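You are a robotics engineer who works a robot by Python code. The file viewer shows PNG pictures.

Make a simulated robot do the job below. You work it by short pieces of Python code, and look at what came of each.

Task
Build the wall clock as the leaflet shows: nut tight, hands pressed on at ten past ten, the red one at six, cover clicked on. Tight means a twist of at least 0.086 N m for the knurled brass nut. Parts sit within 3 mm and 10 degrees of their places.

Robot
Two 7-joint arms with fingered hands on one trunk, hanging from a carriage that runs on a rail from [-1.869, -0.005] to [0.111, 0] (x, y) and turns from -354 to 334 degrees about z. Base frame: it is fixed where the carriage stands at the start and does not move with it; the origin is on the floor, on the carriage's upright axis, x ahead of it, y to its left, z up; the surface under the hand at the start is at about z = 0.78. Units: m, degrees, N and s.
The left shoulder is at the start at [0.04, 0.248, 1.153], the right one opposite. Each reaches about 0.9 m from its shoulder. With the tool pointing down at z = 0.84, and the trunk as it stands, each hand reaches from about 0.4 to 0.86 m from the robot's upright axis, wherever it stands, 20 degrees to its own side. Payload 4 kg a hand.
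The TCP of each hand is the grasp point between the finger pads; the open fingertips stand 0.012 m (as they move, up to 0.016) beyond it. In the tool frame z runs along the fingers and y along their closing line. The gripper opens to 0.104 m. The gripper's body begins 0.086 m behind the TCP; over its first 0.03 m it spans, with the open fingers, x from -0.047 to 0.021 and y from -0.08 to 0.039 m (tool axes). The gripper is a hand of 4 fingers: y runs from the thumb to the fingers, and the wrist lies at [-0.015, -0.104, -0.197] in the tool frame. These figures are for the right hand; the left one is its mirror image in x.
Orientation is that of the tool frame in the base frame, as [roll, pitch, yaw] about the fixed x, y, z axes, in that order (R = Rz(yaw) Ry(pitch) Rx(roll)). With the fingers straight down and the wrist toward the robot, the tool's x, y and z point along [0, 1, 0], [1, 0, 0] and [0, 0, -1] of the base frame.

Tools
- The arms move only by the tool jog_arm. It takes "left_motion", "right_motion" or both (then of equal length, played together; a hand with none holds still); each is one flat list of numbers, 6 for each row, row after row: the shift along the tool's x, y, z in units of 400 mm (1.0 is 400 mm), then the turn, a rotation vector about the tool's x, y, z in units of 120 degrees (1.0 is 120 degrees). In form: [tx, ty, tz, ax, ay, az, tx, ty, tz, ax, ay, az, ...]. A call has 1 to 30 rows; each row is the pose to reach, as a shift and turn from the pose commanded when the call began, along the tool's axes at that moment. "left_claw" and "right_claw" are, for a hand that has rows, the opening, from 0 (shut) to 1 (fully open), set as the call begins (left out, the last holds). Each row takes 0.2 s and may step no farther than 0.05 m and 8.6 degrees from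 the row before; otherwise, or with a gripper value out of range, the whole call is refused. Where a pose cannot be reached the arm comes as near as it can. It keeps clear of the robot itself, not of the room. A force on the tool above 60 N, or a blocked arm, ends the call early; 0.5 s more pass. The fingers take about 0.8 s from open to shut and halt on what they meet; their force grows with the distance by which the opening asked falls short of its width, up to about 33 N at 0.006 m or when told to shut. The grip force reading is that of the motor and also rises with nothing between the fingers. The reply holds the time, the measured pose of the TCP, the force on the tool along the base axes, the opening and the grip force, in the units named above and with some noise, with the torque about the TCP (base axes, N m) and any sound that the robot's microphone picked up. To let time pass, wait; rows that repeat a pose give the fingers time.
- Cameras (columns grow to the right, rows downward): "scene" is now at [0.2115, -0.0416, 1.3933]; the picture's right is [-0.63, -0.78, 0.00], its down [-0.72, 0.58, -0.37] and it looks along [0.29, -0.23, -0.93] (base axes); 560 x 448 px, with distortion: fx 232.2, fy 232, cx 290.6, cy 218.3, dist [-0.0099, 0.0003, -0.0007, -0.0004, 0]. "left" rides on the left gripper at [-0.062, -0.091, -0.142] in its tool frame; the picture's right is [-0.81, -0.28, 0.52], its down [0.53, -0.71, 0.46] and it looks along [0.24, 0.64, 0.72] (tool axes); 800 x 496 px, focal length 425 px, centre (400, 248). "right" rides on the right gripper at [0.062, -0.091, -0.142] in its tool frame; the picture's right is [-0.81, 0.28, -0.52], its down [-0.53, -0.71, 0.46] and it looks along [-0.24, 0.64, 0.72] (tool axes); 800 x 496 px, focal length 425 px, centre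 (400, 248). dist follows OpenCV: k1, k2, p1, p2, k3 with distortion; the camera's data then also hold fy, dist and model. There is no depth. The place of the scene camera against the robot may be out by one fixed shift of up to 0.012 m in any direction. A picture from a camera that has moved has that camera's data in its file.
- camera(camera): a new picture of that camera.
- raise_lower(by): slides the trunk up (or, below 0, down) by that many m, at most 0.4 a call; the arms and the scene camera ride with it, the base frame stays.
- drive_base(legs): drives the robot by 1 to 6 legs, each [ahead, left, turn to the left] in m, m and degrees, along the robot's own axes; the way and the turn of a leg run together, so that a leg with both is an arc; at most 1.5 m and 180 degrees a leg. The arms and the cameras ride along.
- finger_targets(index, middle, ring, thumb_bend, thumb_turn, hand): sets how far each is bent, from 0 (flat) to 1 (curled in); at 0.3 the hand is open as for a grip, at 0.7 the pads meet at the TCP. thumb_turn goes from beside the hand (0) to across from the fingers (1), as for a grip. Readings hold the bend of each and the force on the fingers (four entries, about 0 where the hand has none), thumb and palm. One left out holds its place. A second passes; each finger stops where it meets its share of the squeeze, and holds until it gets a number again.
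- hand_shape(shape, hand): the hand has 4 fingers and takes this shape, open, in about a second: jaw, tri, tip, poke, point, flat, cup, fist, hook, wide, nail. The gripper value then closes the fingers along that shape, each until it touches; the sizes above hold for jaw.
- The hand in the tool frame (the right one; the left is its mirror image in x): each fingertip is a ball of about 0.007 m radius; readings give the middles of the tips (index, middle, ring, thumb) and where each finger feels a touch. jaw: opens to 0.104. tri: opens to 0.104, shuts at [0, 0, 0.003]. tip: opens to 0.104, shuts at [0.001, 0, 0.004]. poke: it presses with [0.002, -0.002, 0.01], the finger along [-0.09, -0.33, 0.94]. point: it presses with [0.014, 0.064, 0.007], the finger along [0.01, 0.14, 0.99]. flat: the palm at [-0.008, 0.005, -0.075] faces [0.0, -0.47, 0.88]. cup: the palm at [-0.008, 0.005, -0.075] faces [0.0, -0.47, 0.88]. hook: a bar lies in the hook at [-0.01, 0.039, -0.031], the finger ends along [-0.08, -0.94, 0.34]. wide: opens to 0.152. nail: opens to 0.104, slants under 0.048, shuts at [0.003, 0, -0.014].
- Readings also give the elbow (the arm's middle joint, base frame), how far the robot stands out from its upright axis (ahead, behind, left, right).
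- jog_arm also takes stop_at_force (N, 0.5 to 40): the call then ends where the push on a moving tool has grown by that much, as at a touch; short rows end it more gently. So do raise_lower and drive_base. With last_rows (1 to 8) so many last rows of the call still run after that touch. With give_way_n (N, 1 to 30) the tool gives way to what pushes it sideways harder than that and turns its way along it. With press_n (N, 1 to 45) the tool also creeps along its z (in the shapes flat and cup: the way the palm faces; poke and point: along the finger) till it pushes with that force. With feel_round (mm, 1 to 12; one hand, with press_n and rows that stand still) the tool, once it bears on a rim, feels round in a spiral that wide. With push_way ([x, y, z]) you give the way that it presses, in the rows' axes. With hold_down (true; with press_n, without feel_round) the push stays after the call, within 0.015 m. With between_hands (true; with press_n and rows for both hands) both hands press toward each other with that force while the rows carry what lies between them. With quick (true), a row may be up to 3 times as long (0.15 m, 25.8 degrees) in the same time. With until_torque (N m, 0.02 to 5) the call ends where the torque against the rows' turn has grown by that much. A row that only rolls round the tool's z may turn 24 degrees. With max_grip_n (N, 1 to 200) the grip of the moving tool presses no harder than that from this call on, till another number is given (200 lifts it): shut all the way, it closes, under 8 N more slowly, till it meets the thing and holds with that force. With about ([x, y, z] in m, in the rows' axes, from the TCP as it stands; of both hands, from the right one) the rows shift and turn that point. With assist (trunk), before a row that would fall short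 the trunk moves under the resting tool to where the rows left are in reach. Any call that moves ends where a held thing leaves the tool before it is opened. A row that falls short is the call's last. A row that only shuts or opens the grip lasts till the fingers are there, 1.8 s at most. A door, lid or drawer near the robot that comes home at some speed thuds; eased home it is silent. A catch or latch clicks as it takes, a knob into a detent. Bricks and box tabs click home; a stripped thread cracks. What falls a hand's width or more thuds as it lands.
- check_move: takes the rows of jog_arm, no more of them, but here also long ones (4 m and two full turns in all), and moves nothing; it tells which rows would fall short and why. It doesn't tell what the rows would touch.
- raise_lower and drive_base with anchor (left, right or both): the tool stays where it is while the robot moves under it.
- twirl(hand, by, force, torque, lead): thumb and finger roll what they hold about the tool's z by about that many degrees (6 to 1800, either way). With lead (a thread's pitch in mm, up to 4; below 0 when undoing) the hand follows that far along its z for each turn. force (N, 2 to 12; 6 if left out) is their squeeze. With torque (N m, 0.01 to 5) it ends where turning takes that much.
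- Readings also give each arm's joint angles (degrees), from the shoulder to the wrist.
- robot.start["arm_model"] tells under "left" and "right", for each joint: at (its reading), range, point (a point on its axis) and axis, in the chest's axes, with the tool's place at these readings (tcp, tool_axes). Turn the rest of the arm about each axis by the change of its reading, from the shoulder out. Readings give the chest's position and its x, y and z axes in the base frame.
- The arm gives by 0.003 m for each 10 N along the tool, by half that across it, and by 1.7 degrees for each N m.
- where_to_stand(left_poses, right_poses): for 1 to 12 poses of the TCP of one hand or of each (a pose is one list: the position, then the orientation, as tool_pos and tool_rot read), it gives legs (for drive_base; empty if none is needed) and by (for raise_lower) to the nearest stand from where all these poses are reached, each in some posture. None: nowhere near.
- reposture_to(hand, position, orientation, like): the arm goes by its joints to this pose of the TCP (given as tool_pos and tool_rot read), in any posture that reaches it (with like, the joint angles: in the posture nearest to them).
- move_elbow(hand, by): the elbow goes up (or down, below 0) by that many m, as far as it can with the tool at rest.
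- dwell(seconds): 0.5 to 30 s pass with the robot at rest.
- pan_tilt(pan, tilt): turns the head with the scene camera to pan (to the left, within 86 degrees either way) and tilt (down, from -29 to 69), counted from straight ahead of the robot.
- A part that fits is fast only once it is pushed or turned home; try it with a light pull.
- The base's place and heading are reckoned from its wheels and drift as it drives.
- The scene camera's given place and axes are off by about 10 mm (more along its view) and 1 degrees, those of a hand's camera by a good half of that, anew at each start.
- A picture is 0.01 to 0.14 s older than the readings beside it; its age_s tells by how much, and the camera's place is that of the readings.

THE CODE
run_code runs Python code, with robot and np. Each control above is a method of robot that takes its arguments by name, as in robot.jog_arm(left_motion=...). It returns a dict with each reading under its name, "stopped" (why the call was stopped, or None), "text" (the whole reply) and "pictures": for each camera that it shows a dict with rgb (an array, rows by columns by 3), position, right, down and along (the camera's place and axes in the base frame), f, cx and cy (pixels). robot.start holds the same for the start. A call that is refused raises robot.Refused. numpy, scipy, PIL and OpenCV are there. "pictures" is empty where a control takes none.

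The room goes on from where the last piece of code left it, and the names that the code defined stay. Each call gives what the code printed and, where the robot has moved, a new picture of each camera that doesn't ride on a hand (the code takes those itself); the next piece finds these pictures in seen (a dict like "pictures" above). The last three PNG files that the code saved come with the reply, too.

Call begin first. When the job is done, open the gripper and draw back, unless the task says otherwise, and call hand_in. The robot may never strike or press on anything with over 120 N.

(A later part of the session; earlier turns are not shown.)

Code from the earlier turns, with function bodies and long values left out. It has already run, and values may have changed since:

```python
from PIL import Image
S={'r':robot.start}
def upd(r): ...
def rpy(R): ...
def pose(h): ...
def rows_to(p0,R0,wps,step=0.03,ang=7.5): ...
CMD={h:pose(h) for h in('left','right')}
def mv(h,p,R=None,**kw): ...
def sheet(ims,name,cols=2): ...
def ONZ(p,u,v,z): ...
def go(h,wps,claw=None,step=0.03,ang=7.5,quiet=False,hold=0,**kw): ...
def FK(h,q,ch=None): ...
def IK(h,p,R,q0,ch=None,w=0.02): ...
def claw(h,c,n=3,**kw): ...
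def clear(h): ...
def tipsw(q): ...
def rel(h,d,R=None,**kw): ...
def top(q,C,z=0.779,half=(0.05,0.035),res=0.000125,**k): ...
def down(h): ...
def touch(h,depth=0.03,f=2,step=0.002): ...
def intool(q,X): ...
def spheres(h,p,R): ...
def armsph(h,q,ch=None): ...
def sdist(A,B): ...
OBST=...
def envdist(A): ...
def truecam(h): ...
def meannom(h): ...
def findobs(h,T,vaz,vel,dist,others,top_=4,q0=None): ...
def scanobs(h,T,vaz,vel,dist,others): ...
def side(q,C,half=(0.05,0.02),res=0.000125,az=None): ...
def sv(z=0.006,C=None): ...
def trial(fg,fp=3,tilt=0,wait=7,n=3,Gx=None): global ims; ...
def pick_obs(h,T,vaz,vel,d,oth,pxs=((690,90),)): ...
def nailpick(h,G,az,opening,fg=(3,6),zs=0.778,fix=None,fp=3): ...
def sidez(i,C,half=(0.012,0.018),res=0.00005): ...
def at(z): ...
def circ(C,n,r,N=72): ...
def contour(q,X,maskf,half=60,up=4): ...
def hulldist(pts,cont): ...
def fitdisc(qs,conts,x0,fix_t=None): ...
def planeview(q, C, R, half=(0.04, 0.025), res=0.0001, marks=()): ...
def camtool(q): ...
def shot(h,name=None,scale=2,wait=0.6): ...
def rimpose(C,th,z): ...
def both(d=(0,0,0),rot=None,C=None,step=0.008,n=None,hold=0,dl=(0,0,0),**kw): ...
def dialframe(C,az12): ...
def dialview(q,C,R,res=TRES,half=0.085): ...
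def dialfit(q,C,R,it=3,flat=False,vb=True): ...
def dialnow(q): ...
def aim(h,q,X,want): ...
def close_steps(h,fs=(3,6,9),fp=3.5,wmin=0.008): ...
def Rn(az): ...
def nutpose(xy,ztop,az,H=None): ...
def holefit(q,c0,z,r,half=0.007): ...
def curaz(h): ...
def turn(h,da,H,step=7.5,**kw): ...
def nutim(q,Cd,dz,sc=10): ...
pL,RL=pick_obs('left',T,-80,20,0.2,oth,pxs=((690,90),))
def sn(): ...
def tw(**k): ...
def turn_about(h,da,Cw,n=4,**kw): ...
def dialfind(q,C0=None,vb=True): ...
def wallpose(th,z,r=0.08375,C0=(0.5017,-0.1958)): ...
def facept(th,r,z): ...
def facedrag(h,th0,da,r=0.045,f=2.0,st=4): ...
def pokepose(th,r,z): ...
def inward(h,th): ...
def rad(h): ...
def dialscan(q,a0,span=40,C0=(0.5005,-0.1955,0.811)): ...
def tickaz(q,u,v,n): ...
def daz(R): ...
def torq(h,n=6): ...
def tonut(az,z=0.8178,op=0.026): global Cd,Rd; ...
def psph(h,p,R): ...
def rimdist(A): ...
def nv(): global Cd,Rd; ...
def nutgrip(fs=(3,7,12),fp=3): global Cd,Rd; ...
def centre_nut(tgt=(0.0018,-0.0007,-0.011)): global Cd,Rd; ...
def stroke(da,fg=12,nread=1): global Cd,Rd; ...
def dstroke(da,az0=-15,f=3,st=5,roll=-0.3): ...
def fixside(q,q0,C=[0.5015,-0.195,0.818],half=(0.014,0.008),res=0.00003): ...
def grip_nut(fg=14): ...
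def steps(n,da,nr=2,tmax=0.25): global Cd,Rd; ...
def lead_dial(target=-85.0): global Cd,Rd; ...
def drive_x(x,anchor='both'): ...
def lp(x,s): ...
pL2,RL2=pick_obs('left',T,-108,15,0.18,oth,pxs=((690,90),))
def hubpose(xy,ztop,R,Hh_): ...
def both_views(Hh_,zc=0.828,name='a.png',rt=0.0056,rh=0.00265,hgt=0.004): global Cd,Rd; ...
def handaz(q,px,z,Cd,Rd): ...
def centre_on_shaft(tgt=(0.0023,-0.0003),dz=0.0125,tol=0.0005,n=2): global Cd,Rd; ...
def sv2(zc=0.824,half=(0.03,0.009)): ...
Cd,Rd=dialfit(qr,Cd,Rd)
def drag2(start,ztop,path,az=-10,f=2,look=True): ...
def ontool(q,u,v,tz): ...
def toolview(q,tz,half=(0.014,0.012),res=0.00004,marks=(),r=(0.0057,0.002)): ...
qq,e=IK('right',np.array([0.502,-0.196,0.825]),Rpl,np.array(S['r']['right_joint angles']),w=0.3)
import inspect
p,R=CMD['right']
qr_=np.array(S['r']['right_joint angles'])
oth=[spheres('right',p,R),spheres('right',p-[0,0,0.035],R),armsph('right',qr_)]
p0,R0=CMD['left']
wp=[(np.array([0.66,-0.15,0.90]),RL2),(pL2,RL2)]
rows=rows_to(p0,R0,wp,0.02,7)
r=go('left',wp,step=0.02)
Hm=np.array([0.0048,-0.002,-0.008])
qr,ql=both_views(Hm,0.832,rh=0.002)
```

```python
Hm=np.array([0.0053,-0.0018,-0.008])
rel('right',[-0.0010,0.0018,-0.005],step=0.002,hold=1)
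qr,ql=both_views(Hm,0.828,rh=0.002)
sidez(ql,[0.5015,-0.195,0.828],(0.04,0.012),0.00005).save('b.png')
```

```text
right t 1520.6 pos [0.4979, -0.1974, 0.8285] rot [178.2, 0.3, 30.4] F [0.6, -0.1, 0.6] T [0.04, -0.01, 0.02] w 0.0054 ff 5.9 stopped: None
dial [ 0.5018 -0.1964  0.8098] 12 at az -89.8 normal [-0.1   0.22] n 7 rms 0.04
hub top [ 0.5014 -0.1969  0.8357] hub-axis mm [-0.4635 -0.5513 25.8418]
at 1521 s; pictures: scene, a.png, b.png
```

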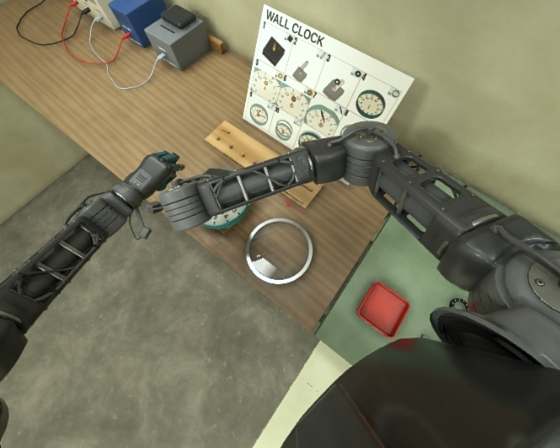

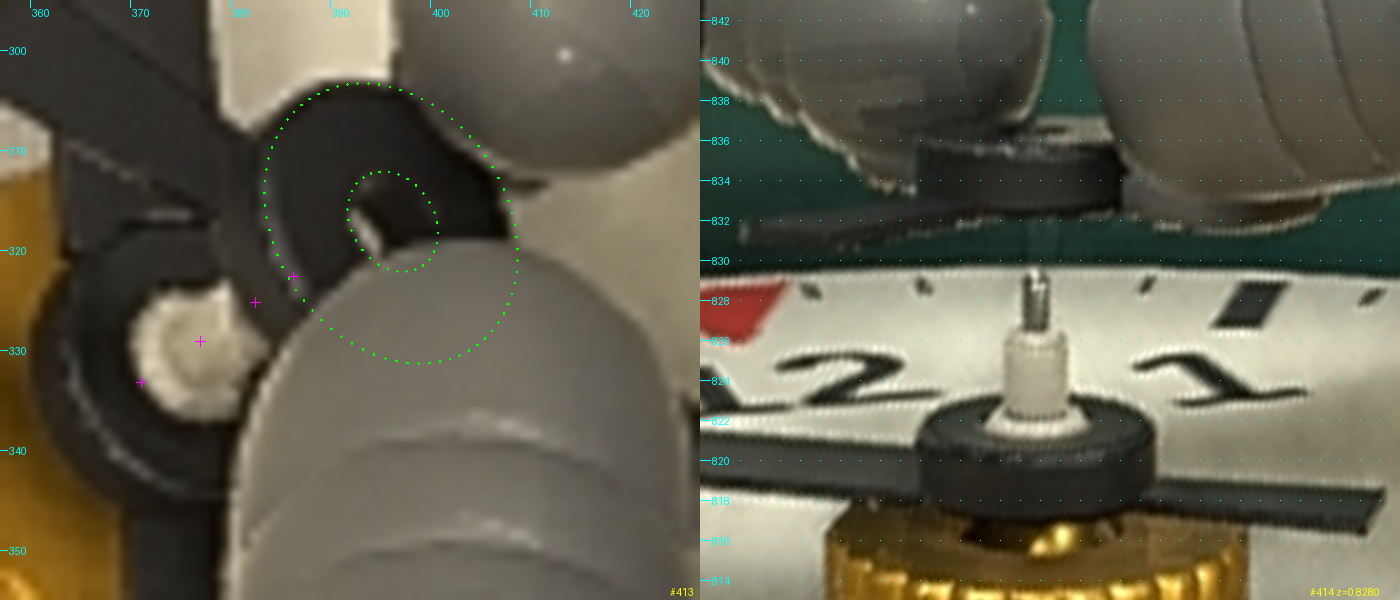

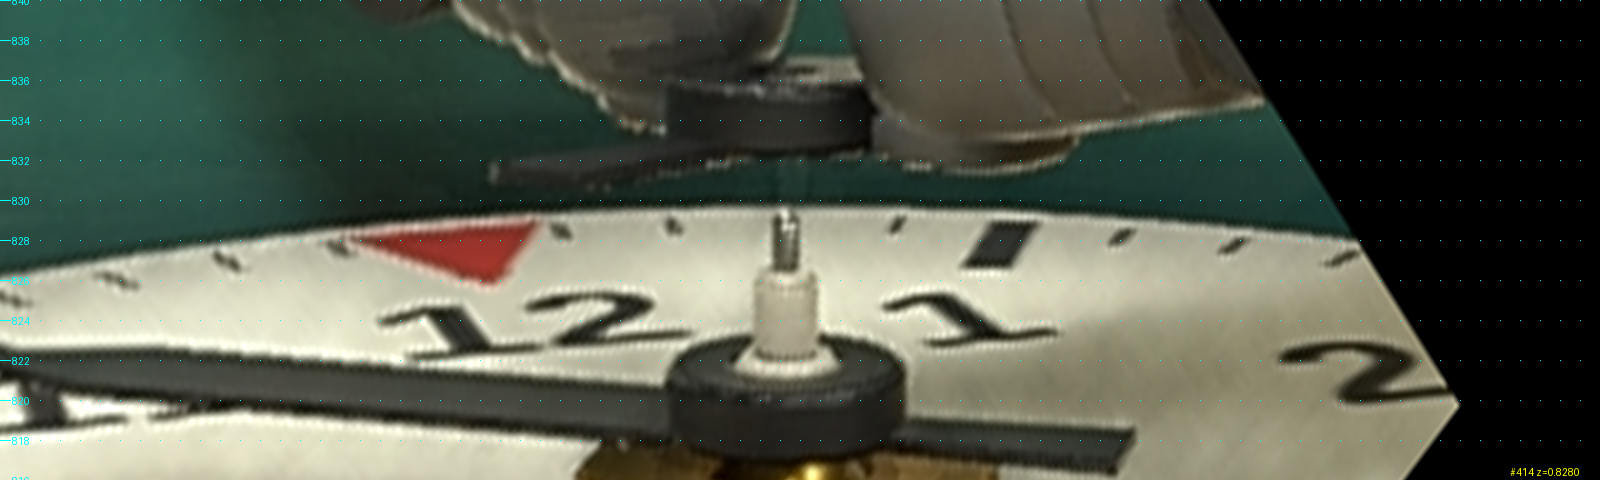

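```python
rel('right',[0.0001,0.0003,-0.0052],step=0.001,hold=1)
qr,ql=both_views(Hm,0.826,rh=0.002)
toolview(qr,-0.005,half=(0.02,0.028),res=0.00008).save('b.png')
```

```text
right t 1522.6 pos [0.4976, -0.1974, 0.8233] rot [178.2, 0.2, 30.3] F [0.3, -0.5, -0.4] T [0.01, -0.01, 0.0] w 0.0054 ff 6.0 stopped: None
dial [ 0.5018 -0.196   0.8097] 12 at az -89.8 normal [-0.15  0.24] n 7 rms 0.06
hub top [ 0.5016 -0.1955  0.8303] hub-axis mm [-0.1539  0.5373 20.5445]
at 1523 s; pictures: scene, a.png, b.png
```

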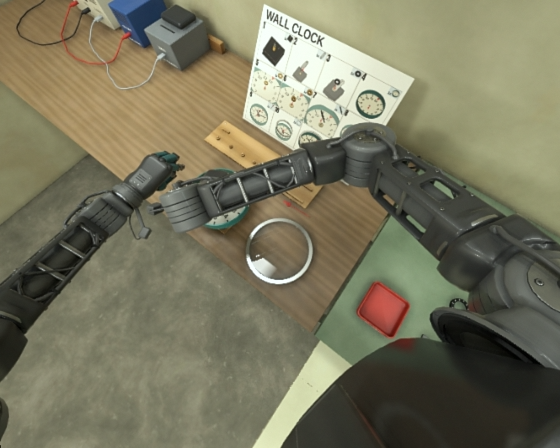

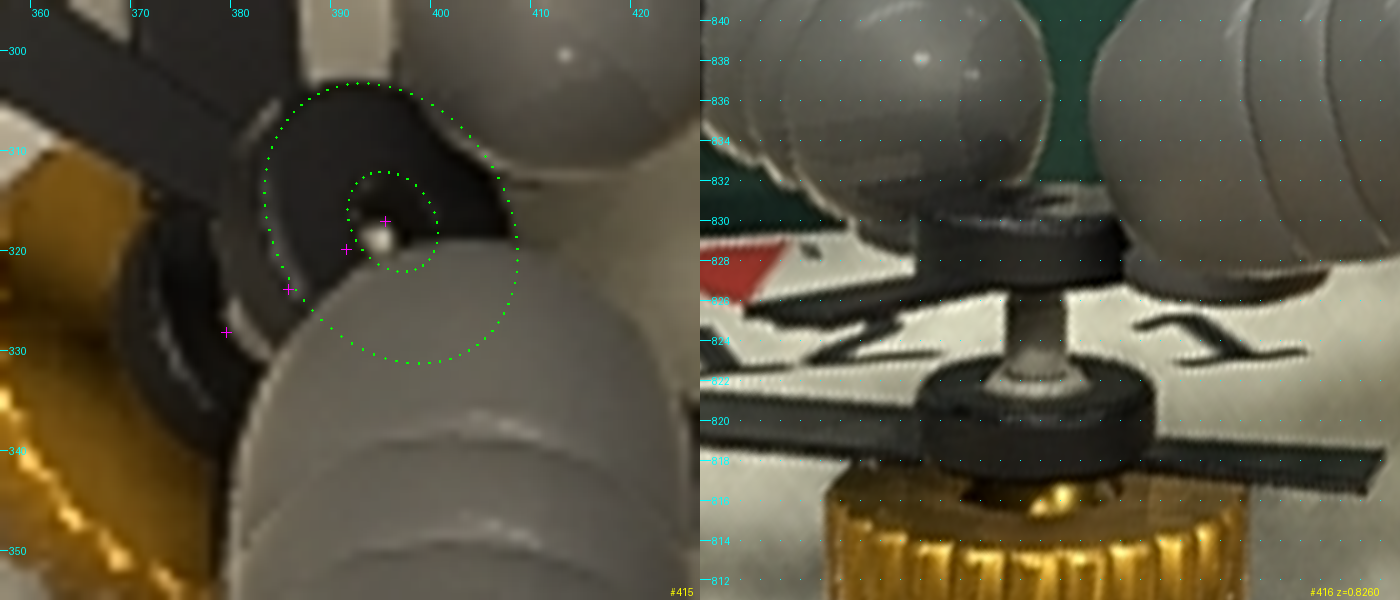

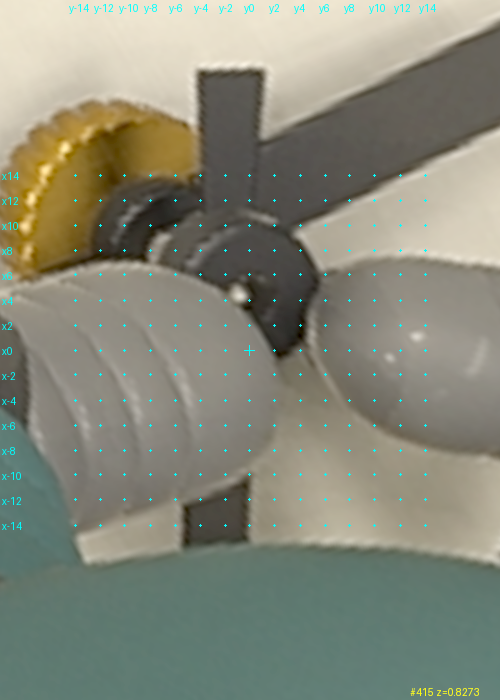

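```python
rel('right',[0.0,-0.0003,0],quiet=True)
r=rel('right',[0,0,-0.002],step=0.0005,hold=2)
qr,ql=both_views(Hm,0.826,rh=0.002)
```

```text
right t 1525.0 pos [0.4979, -0.1976, 0.8213] rot [178.3, 0.3, 30.3] F [-1.2, 0.2, 0.0] T [-0.01, -0.01, 0.0] w 0.0059 ff 6.3 stopped: None
dial [ 0.4999 -0.1959  0.8097] 12 at az -89.7 normal [-0.13  0.12] n 7 rms 0.06
hub top [ 0.4994 -0.196   0.8279] hub-axis mm [-0.4739 -0.0665 18.1522]
at 1525 s; pictures: scene, a.png
```

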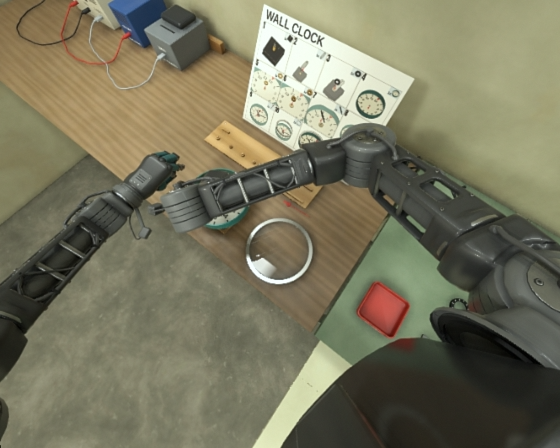

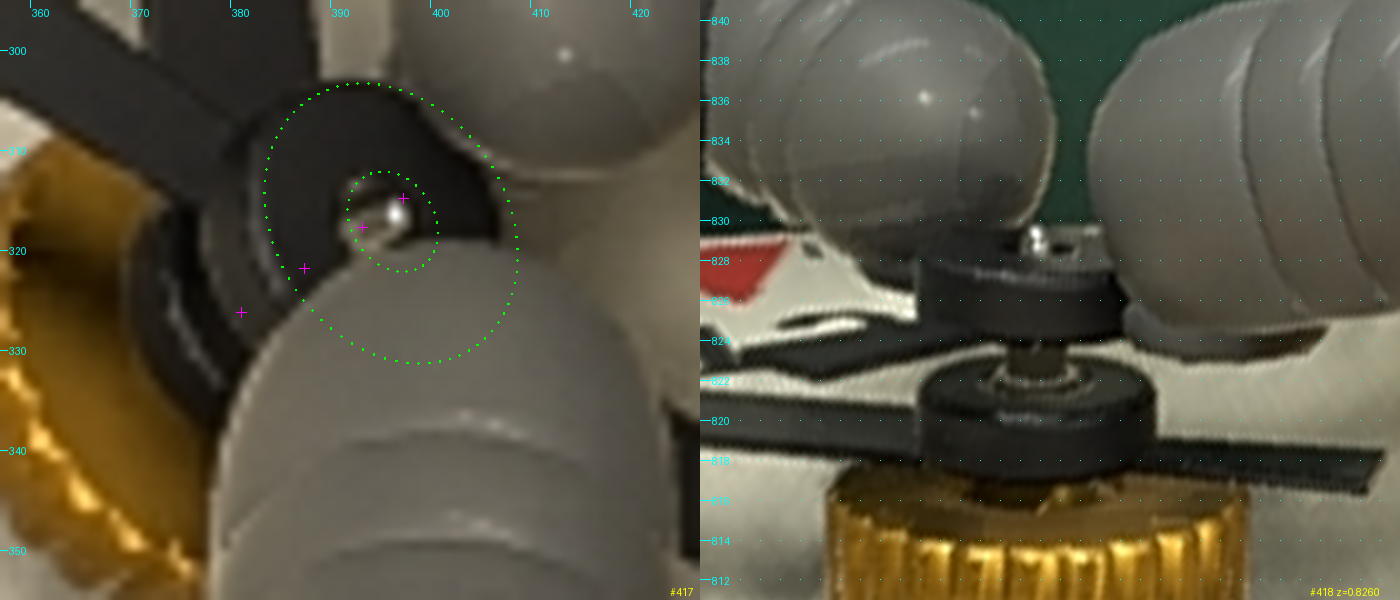

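```python
rel('right',[-0.0004,0,0],quiet=True)
r=rel('right',[0,0,-0.001],step=0.0005,hold=2)
qr,ql=both_views(Hm,0.826,rh=0.002)
```

```text
right t 1526.6 pos [0.498, -0.1986, 0.8194] rot [178.2, 0.2, 30.5] F [0.0, 0.5, 0.7] T [0.05, 0.01, -0.01] w 0.0056 ff 6.8 stopped: None
dial [ 0.5013 -0.1963  0.8108] 12 at az -89.7 normal [-0.18  0.2 ] n 7 rms 0.06
hub top [ 0.5007 -0.1964  0.828 ] hub-axis mm [-0.5433 -0.0896 17.2015]
at 1527 s; pictures: scene, a.png
```

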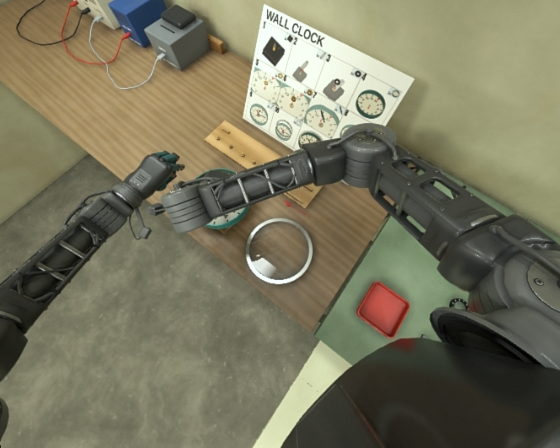

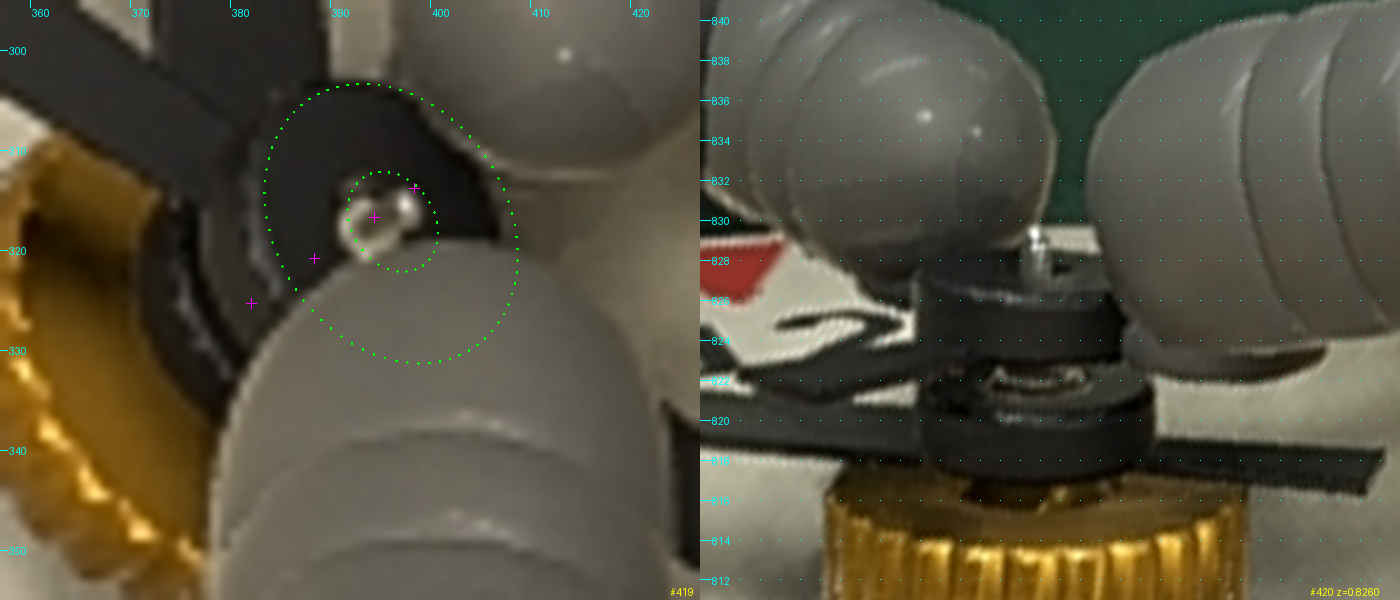

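```python
r=go('right',[CMD['right']],hold=7,press_n=3)
qr,ql=both_views(Hm,0.826,rh=0.002)
```

```text
!! ['heard: snap']
right t 1528.9 pos [0.4975, -0.1982, 0.8185] rot [178.2, 0.1, 30.3] F [-0.4, 0.5, 2.7] T [0.0, -0.01, -0.03] w 0.0057 ff 6.0 stopped: None
dial [ 0.5007 -0.1954  0.8093] 12 at az -89.7 normal [-0.2   0.28] n 7 rms 0.06
hub top [ 0.5    -0.1957  0.825 ] hub-axis mm [-0.6163 -0.3131 15.7265]
at 1529 s; pictures: scene, a.png
```

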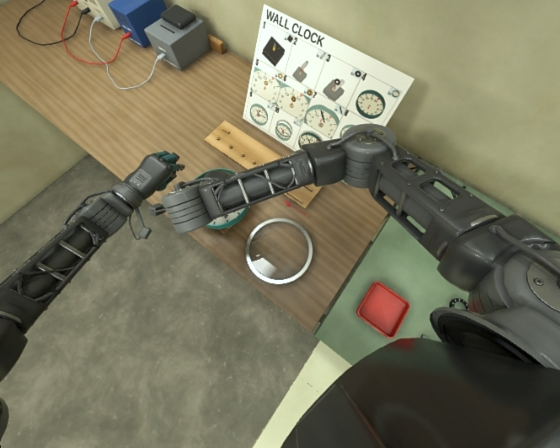

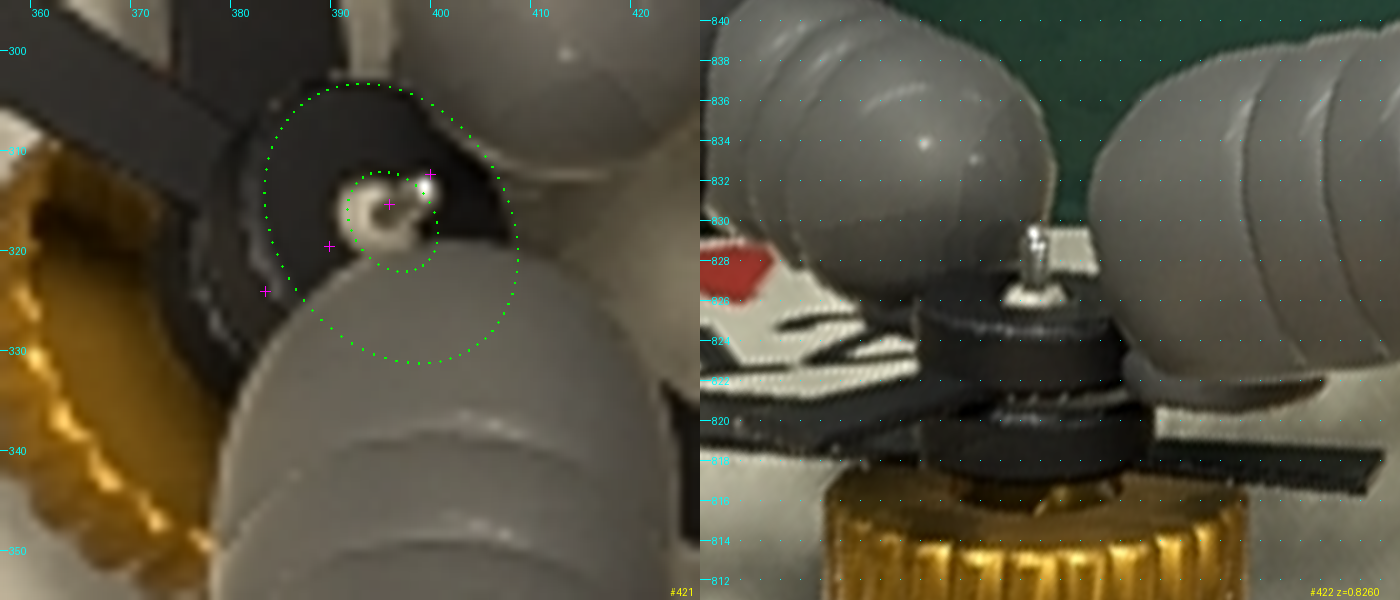

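```python
rel('right',[0,0,0.0007],quiet=True)
r=claw('right',0.13,4);print(r['right_grip_width'],r['right_finger forces'])
r=rel('right',[0,0,0.006],step=0.002)
r=rel('right',[0,0,0.035],step=0.008)
ql=shot('left',wait=0.3)
rel('right',[-0.03,-0.04,0.02],step=0.01)
q=shot('right',wait=0.4);Cd,Rd=dialfit(q,Cd,Rd)
a=top(q,Cd+[0,0,0.012],Cd[2]+0.012,0.09,0.00025) if False else Image.fromarray(q['rgb'])
sheet([sidez(ql,[0.5015,-0.195,0.826],(0.035,0.012),0.00005)],'b.png',1);a.save('a.png')
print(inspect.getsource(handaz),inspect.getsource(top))
```

```text
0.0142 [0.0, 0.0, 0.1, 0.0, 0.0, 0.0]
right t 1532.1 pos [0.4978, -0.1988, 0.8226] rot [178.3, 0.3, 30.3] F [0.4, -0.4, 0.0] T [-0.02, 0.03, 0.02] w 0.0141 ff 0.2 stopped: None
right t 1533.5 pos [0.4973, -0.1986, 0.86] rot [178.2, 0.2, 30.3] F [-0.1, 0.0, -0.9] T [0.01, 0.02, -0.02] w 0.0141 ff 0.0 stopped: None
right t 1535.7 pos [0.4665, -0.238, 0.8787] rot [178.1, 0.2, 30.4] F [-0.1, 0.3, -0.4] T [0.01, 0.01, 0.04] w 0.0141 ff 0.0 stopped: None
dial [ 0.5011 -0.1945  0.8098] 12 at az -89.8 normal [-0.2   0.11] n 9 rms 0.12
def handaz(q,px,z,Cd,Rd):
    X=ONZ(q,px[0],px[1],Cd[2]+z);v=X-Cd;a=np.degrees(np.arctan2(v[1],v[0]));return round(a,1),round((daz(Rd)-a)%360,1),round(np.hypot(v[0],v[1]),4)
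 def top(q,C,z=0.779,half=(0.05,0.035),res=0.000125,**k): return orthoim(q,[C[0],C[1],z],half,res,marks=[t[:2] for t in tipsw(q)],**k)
at 1536 s; pictures: scene, b.png, a.png
```

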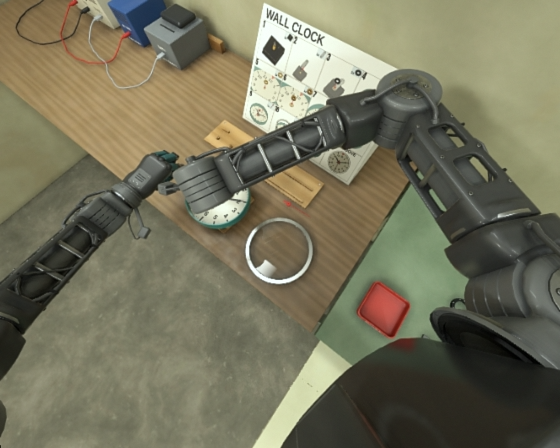

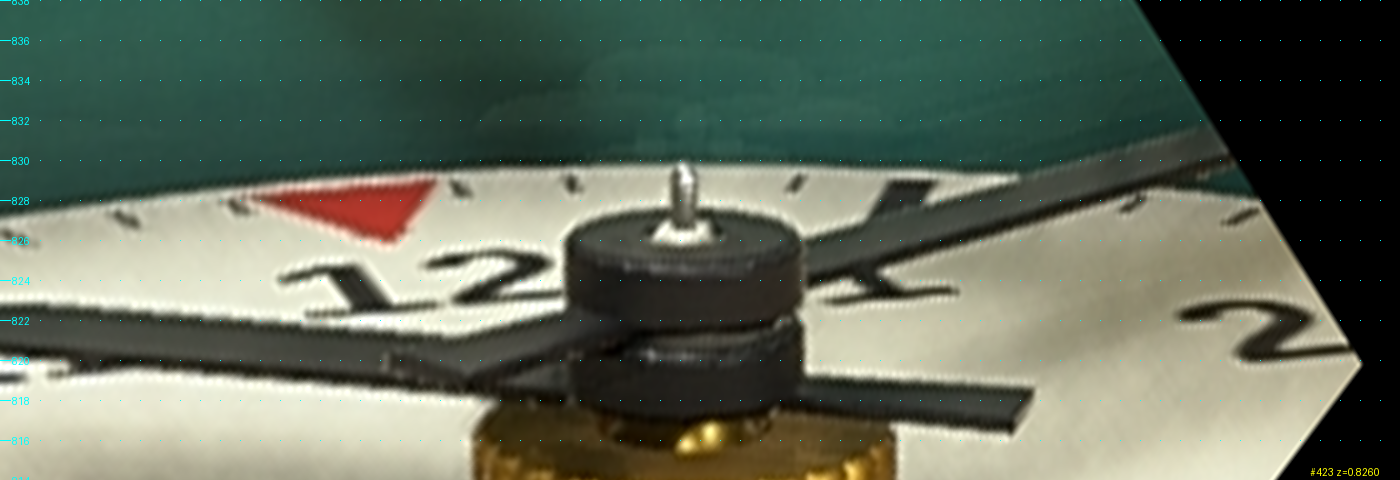

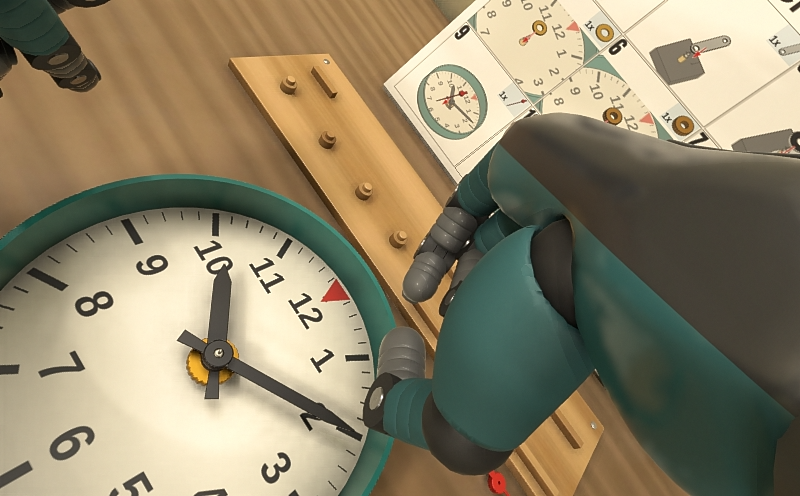

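```python
print('minute',handaz(q,(360,436),0.0135,Cd,Rd),'hour',handaz(q,(226,264),0.0092,Cd,Rd))
qdone=q
r=go('left',[(np.array([0.66,-0.15,0.90]),RL2),(np.array([0.663,0.011,0.93]),RL2)],step=0.02)
r=mv('right',np.array([0.385,-0.33,0.88]),Rn(-45),step=0.02);clear('right')
q=shot('right',wait=0.4);qred=q
Image.fromarray(q['rgb']).save('a.png')
top(q,[0.335,-0.30],0.781,(0.09,0.05),0.00015).save('b.png')
```

```text
minute (np.float64(-152.7), np.float64(63.0), np.float64(0.0739)) hour (np.float64(-34.3), np.float64(304.5), np.float64(0.0458))
left t 1539.3 pos [0.6608, 0.0096, 0.9287] rot [136.6, -18.5, 2.3] F [0.1, -0.1, 0.4] T [0.01, 0.02, 0.01] w 0.0003 ff 0.0 stopped: None
right t 1541.4 pos [0.3845, -0.3302, 0.8783] rot [178.1, 0.0, 44.7] F [-0.3, 1.1, 1.2] T [-0.01, 0.0, 0.02] w 0.0141 ff 0.1 stopped: None
right q [88.1, 58.5, -97.6, 131.8, 45.8, -94.8, 106.2] elbow [ 0.097 -0.55   1.113] leaflet dist 0.198 min z 1.072
at 1542 s; pictures: scene, a.png, b.png
```

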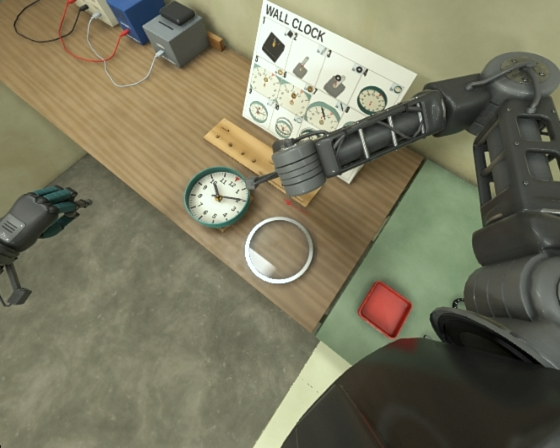

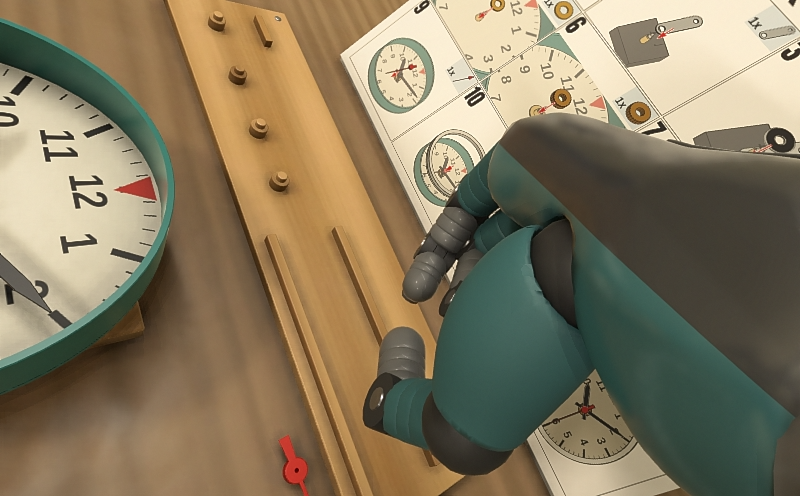

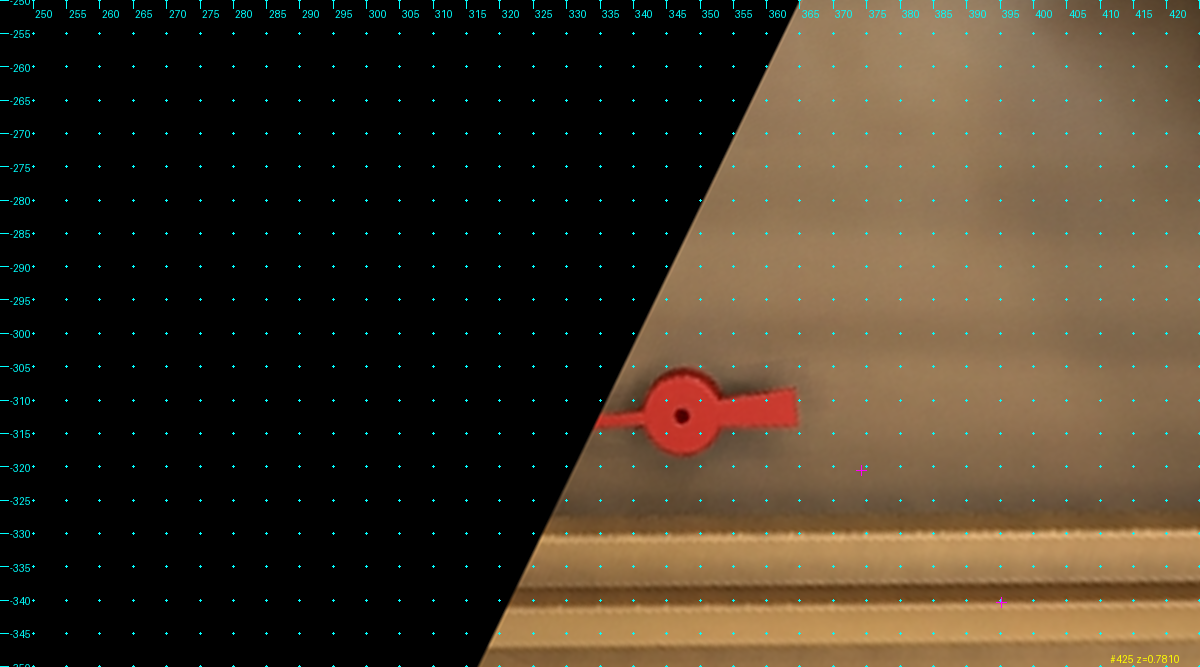

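```python
def clr(A):
    d={}
    d['board']=np.min(np.hypot(np.hypot(np.maximum(0,A[:,1]+0.327),np.maximum(0,0.298-A[:,0])),np.maximum(A[:,2]-0.786,0))-A[:,3])
    d['rail']=np.min(np.hypot(np.hypot(np.maximum(0,A[:,1]+0.335),np.maximum(0,0.298-A[:,0])),np.maximum(A[:,2]-0.794,0))-A[:,3])
    for nm,(x,y,r_,z) in dict(dial=(0.5017,-0.196,0.086,0.8355),cover=(0.285,-0.185,0.091,0.793)).items():
        d[nm]=np.min(np.hypot(np.maximum(0,np.hypot(A[:,0]-x,A[:,1]-y)-r_),np.maximum(0,A[:,2]-z))-A[:,3])
    return d
res=[]
for az in (80,85,90,95,100,105):
    best=None
    for x in np.arange(0.35,0.42,0.0025):
        for y in np.arange(-0.30,-0.25,0.0025):
            R=Rn(az);p=np.array([x,y,0.7814])-R@np.array([0.003,-0.001,-0.008])
            d=clr(spheres('right',p,R))
            u=np.array([np.cos(np.radians(az+90)),np.sin(np.radians(az+90))])
            pts=np.array([x,y])+np.outer(np.linspace(0,0.076,10),u)
            d['ptr']=np.min(np.hypot(pts[:,0]-0.285,pts[:,1]+0.185))-0.091
            m=min(d.values())
            if best is None or m>best[0]:best=(m,x,y,d)
    print(az,np.round(best[:3],4),{k:round(v,4) for k,v in best[3].items()})
```

```text
80 [-0.003  0.375 -0.285] {'board': np.float64(-0.003), 'rail': np.float64(-0.0029), 'dial': np.float64(0.0056), 'cover': np.float64(0.0124), 'ptr': np.float64(-0.0029)}
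85 [-0.0024  0.3675 -0.28  ] {'board': np.float64(-0.0024), 'rail': np.float64(0.0017), 'dial': np.float64(0.0107), 'cover': np.float64(-0.0001), 'ptr': np.float64(-0.0024)}
90 [ 0.0005  0.3775 -0.275 ] {'board': np.float64(0.0007), 'rail': np.float64(0.0066), 'dial': np.float64(0.0013), 'cover': np.float64(0.0027), 'ptr': np.float64(0.0005)}
95 [ 0.0009  0.38   -0.275 ] {'board': np.float64(0.0009), 'rail': np.float64(0.0069), 'dial': np.float64(0.0013), 'cover': np.float64(0.0015), 'ptr': np.float64(0.0075)}
100 [ 0.0005  0.3825 -0.275 ] {'board': np.float64(0.0014), 'rail': np.float64(0.0075), 'dial': np.float64(0.0016), 'cover': np.float64(0.0005), 'ptr': np.float64(0.0147)}
105 [ 0.0002  0.385  -0.2775] {'board': np.float64(0.0002), 'rail': np.float64(0.0059), 'dial': np.float64(0.0032), 'cover': np.float64(0.0008), 'ptr': np.float64(0.0243)}
at 1542 s; pictures: none, as the robot has not moved
```

```python
drive_x(-0.16,anchor=None)
q=shot('right',wait=0.4);qv1=q
Image.fromarray(q['rgb']).save('a.png')
top(q,[0.27,-0.33],0.778,(0.15,0.14),0.0003).save('b.png')
```

```text
[-0.1596, 0.0006, -13.4] None
left t 1543.9 pos [0.5135, 0.0079, 0.9303] rot [136.6, -18.5, 2.1] F [0.6, -0.1, -0.6] T [0.01, 0.03, 0.0] w 0.0003 ff 0.1 stopped: None
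right t 1543.9 pos [0.2351, -0.3314, 0.8784] rot [178.1, -0.1, 44.9] F [0.0, 0.0, 0.3] T [-0.02, 0.01, -0.02] w 0.0141 ff 0.1 stopped: None
at 1544 s; pictures: scene, a.png, b.png
```

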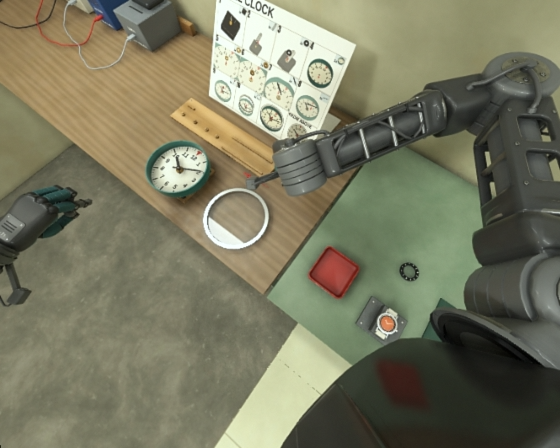

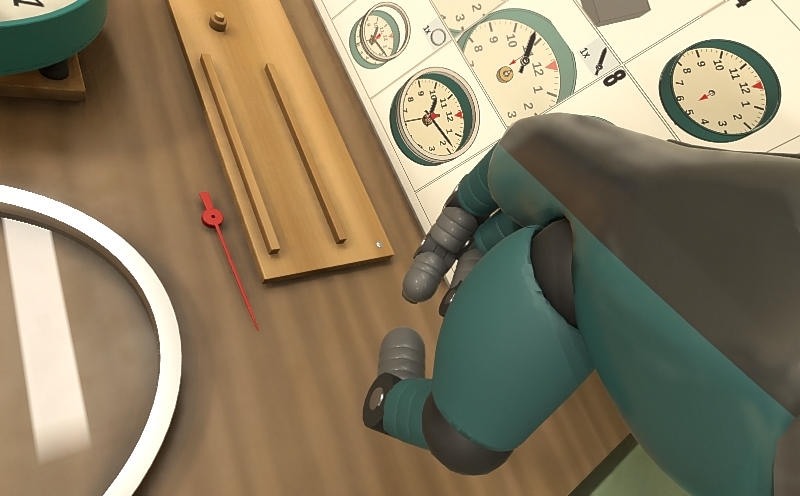

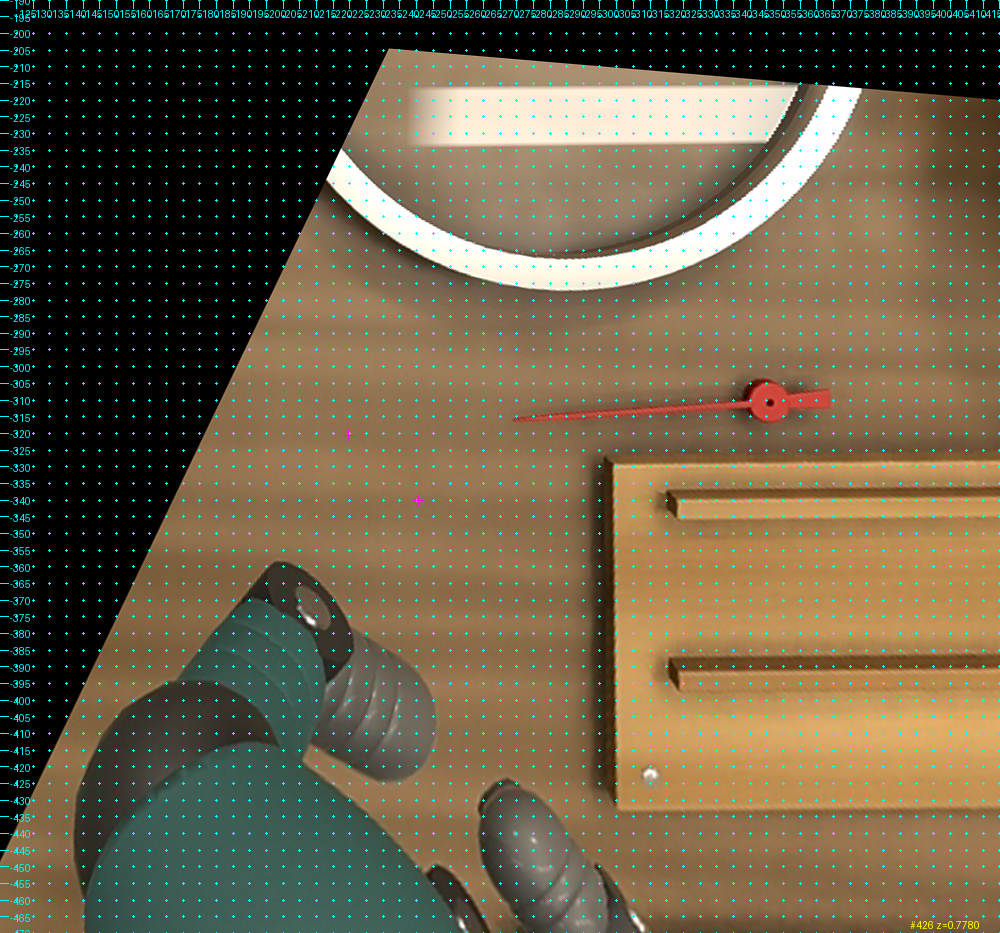

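```python
print(ONZ(qv1,630,437,0.778),ONZ(qv1,565,496,0.778))
Hred=ONZ(qv1,212.5,216.5,0.7812);print('hub',Hred,'tip',ONZ(qv1,258,330,0.781))
q0=np.array(S['r']['right_joint angles'])
for az in (60,80,95,105):
    R=Rn(az);p=np.array([0.235,-0.335,0.7814])-R@np.array([0.003,-0.001,-0.008])
    qq,e=IK('right',p,R,q0 if az==60 else qq,w=0.3);print(az,qq.round(0),round(e,1),FK('right',qq)[2][3].round(3),{k:round(v,3) for k,v in clr(spheres('right',p,R)).items()})
r=upd(robot.hand_shape(shape='poke',hand='right'))
CMD['right']=pose('right')
q=drag2(Hred,0.7812,None,az=-10)
top(q,[0.34,-0.31],0.7812,(0.04,0.03),0.0001).save('b.png');Image.fromarray(q['rgb']).save('a.png')
```

```text
[ 0.0996 -0.5933  0.778 ] [ 0.1018 -0.4864  0.778 ]
hub [ 0.3492 -0.3094  0.7812] tip [ 0.2734 -0.3149  0.781 ]
60 [ 32.  62. -45. 107.  91. -59. -46.] 0.0 [-0.14  -0.545  0.99 ] {'board': np.float64(0.03), 'rail': np.float64(0.026), 'dial': np.float64(0.152), 'cover': np.float64(0.014)}
80 [ 43.  58. -54.  99. 102. -69. -67.] 0.0 [-0.105 -0.54   0.996] {'board': np.float64(0.037), 'rail': np.float64(0.032), 'dial': np.float64(0.153), 'cover': np.float64(0.013)}
95 [ 52.  55. -64.  93. 108. -77. -81.] 0.0 [-0.075 -0.536  1.008] {'board': np.float64(0.037), 'rail': np.float64(0.032), 'dial': np.float64(0.158), 'cover': np.float64(0.018)}
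105 [ 58.  53. -70.  90. 110. -81. -90.] 0.0 [-0.055 -0.531  1.018] {'board': np.float64(0.037), 'rail': np.float64(0.033), 'dial': np.float64(0.162), 'cover': np.float64(0.023)}
right q [79.5, 54.5, -105.7, 116.5, 13.5, -56.9, 90.3] elbow [-0.039 -0.54   1.078] leaflet dist 0.240 min z 0.958
[ 0.3495 -0.3106  0.7984]
at 1550 s; pictures: scene, b.png, a.png
```

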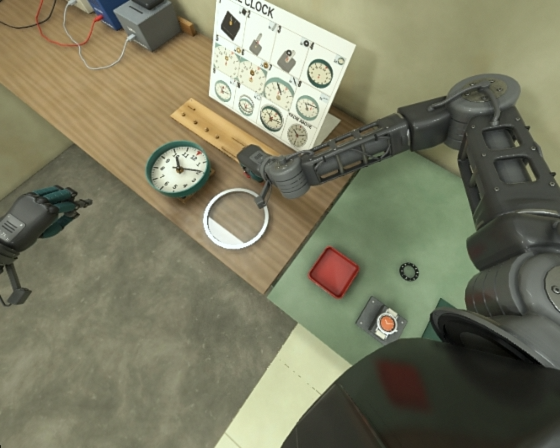

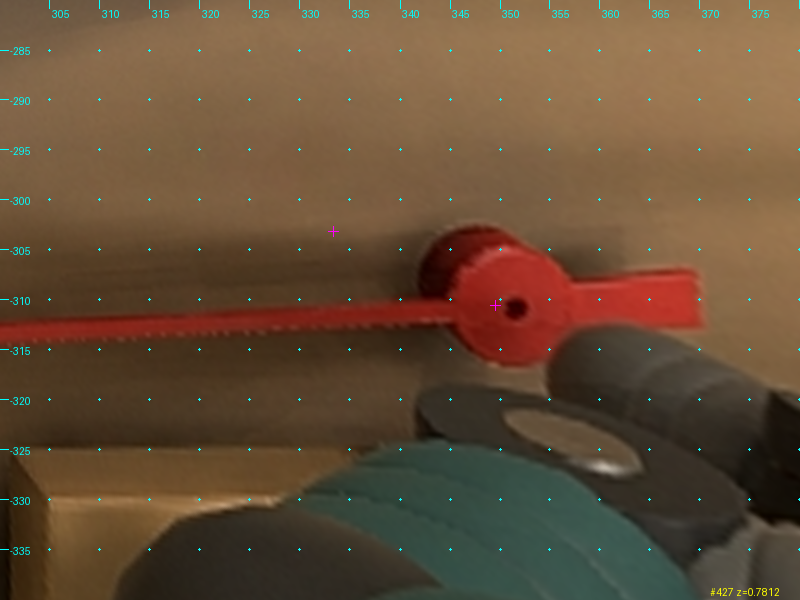

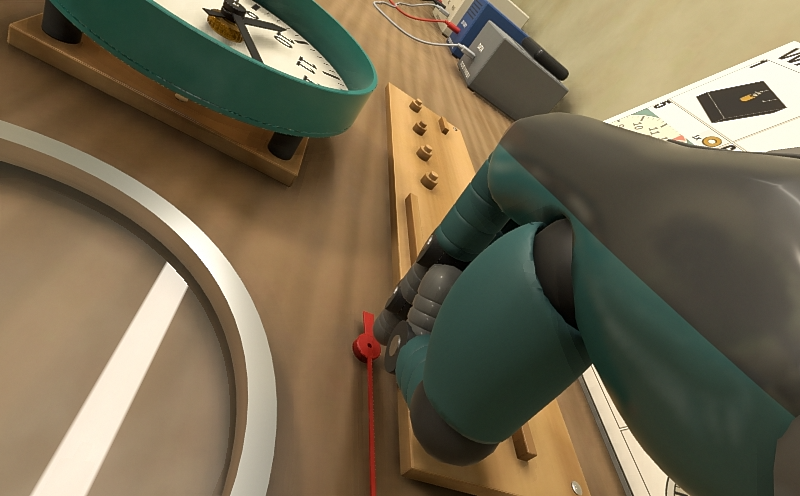

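```python
rel('right',[0.002,0.0003,-0.005],step=0.003,quiet=True)
r=touch('right',0.012,1.2,0.002)
q=shot('right',wait=0);print(tipsw(q)[0])
a=top(q,[0.34,-0.31],0.7817,(0.04,0.025),0.000125)
r=go('right',[CMD['right']],hold=3,press_n=2,push_way=down('right'),quiet=True)
p,R=CMD['right']
r=go('right',[(p+[-0.05,0.0,0],R)],step=0.004,press_n=2,push_way=down('right'))
q=shot('right',wait=0);t=tipsw(q)[0];print(t)
b=top(q,t[:2]-[0.01,0],0.7817,(0.04,0.025),0.000125)
sheet([a,b,Image.fromarray(q['rgb'])],'a.png',2)
```

```text
!! ["stopped in row 3 (right hand): the force on the tool changed by as much as was asked; the commanded pose now lies on the row's line, as far along as the tool got"]
right t 1551.9 pos [0.3506, -0.3113, 0.794] rot [162.2, 0.0, 80.0] F [-0.3, -0.4, 0.3] T [0.01, 0.0, 0.02] w 0.0002 ff 0.1 stopped: True
[ 0.3509 -0.3103  0.7906]
right t 1556.3 pos [0.2998, -0.3106, 0.7933] rot [162.1, 0.0, 79.9] F [0.3, -0.3, 3.2] T [-0.04, -0.01, -0.02] w 0.0002 ff 0.0 stopped: None
[ 0.303  -0.3105  0.7921]
at 1556 s; pictures: scene, a.png
```

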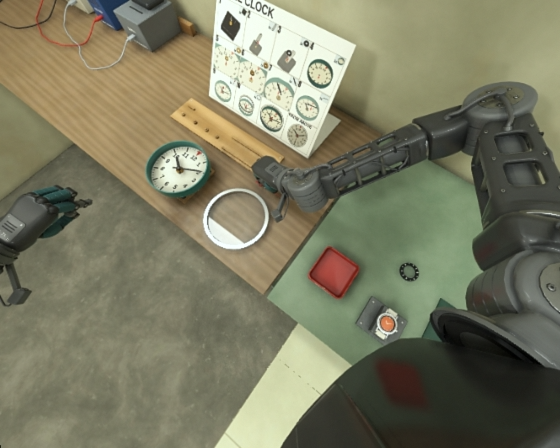

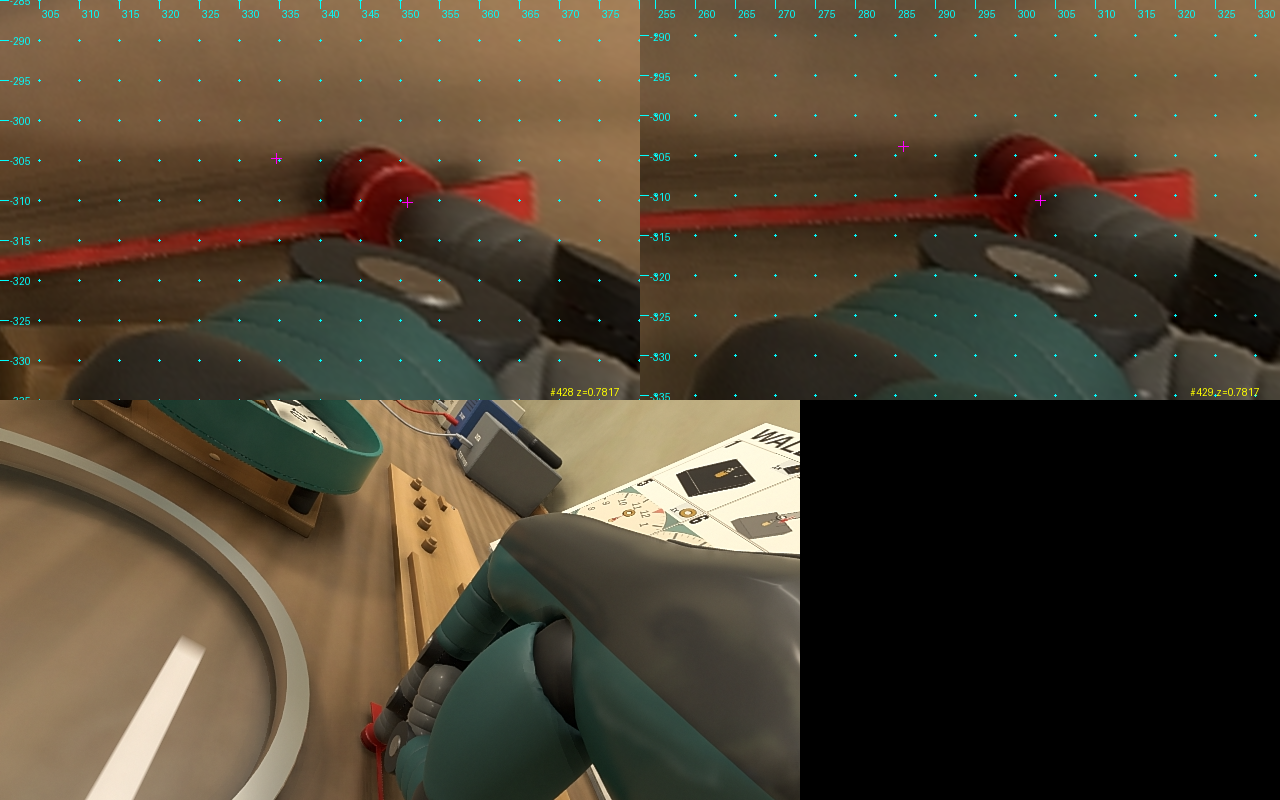

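```python
p,R=CMD['right']
r=go('right',[(p+[-0.03,-0.002,0],R),(p+[-0.062,-0.028,0],R)],step=0.004,press_n=2,push_way=down('right'))
q=shot('right',wait=0);t=tipsw(q)[0];print(t)
b=top(q,t[:2]-[0.01,0],0.7817,(0.04,0.025),0.000125)
rel('right',[0,0,0.01],step=0.003,quiet=True)
rel('right',[0,0,0.05],step=0.02,quiet=True)
r=mv('right',np.array([0.19,-0.37,0.87]),Rn(-30),step=0.02);clear('right')
r=upd(robot.hand_shape(shape='nail',hand='right'));CMD['right']=pose('right')
r=claw('right',0.13,3)
q=shot('right',wait=0.3);qv2=q
a=top(q,[0.215,-0.335],0.7817,(0.07,0.035),0.00015)
sheet([b,Image.fromarray(q['rgb'])],'a.png',2);a.save('b.png')
```

```text
right t 1560.8 pos [0.2385, -0.3402, 0.7947] rot [162.2, 0.0, 80.0] F [-0.2, 0.3, 2.2] T [-0.02, -0.04, 0.01] w 0.0002 ff 0.2 stopped: None
[ 0.241  -0.3397  0.7928]
right t 1564.9 pos [0.1898, -0.3702, 0.8667] rot [178.1, 0.2, 59.8] F [0.0, -0.3, 0.0] T [-0.01, 0.02, -0.03] w 0.0002 ff 0.0 stopped: None
right q [82.7, 77.9, -95.8, 140.9, 39.7, -78.6, 86.8] elbow [-0.162 -0.576  1.11 ] leaflet dist 0.321 min z 1.061
at 1569 s; pictures: scene, a.png, b.png
```

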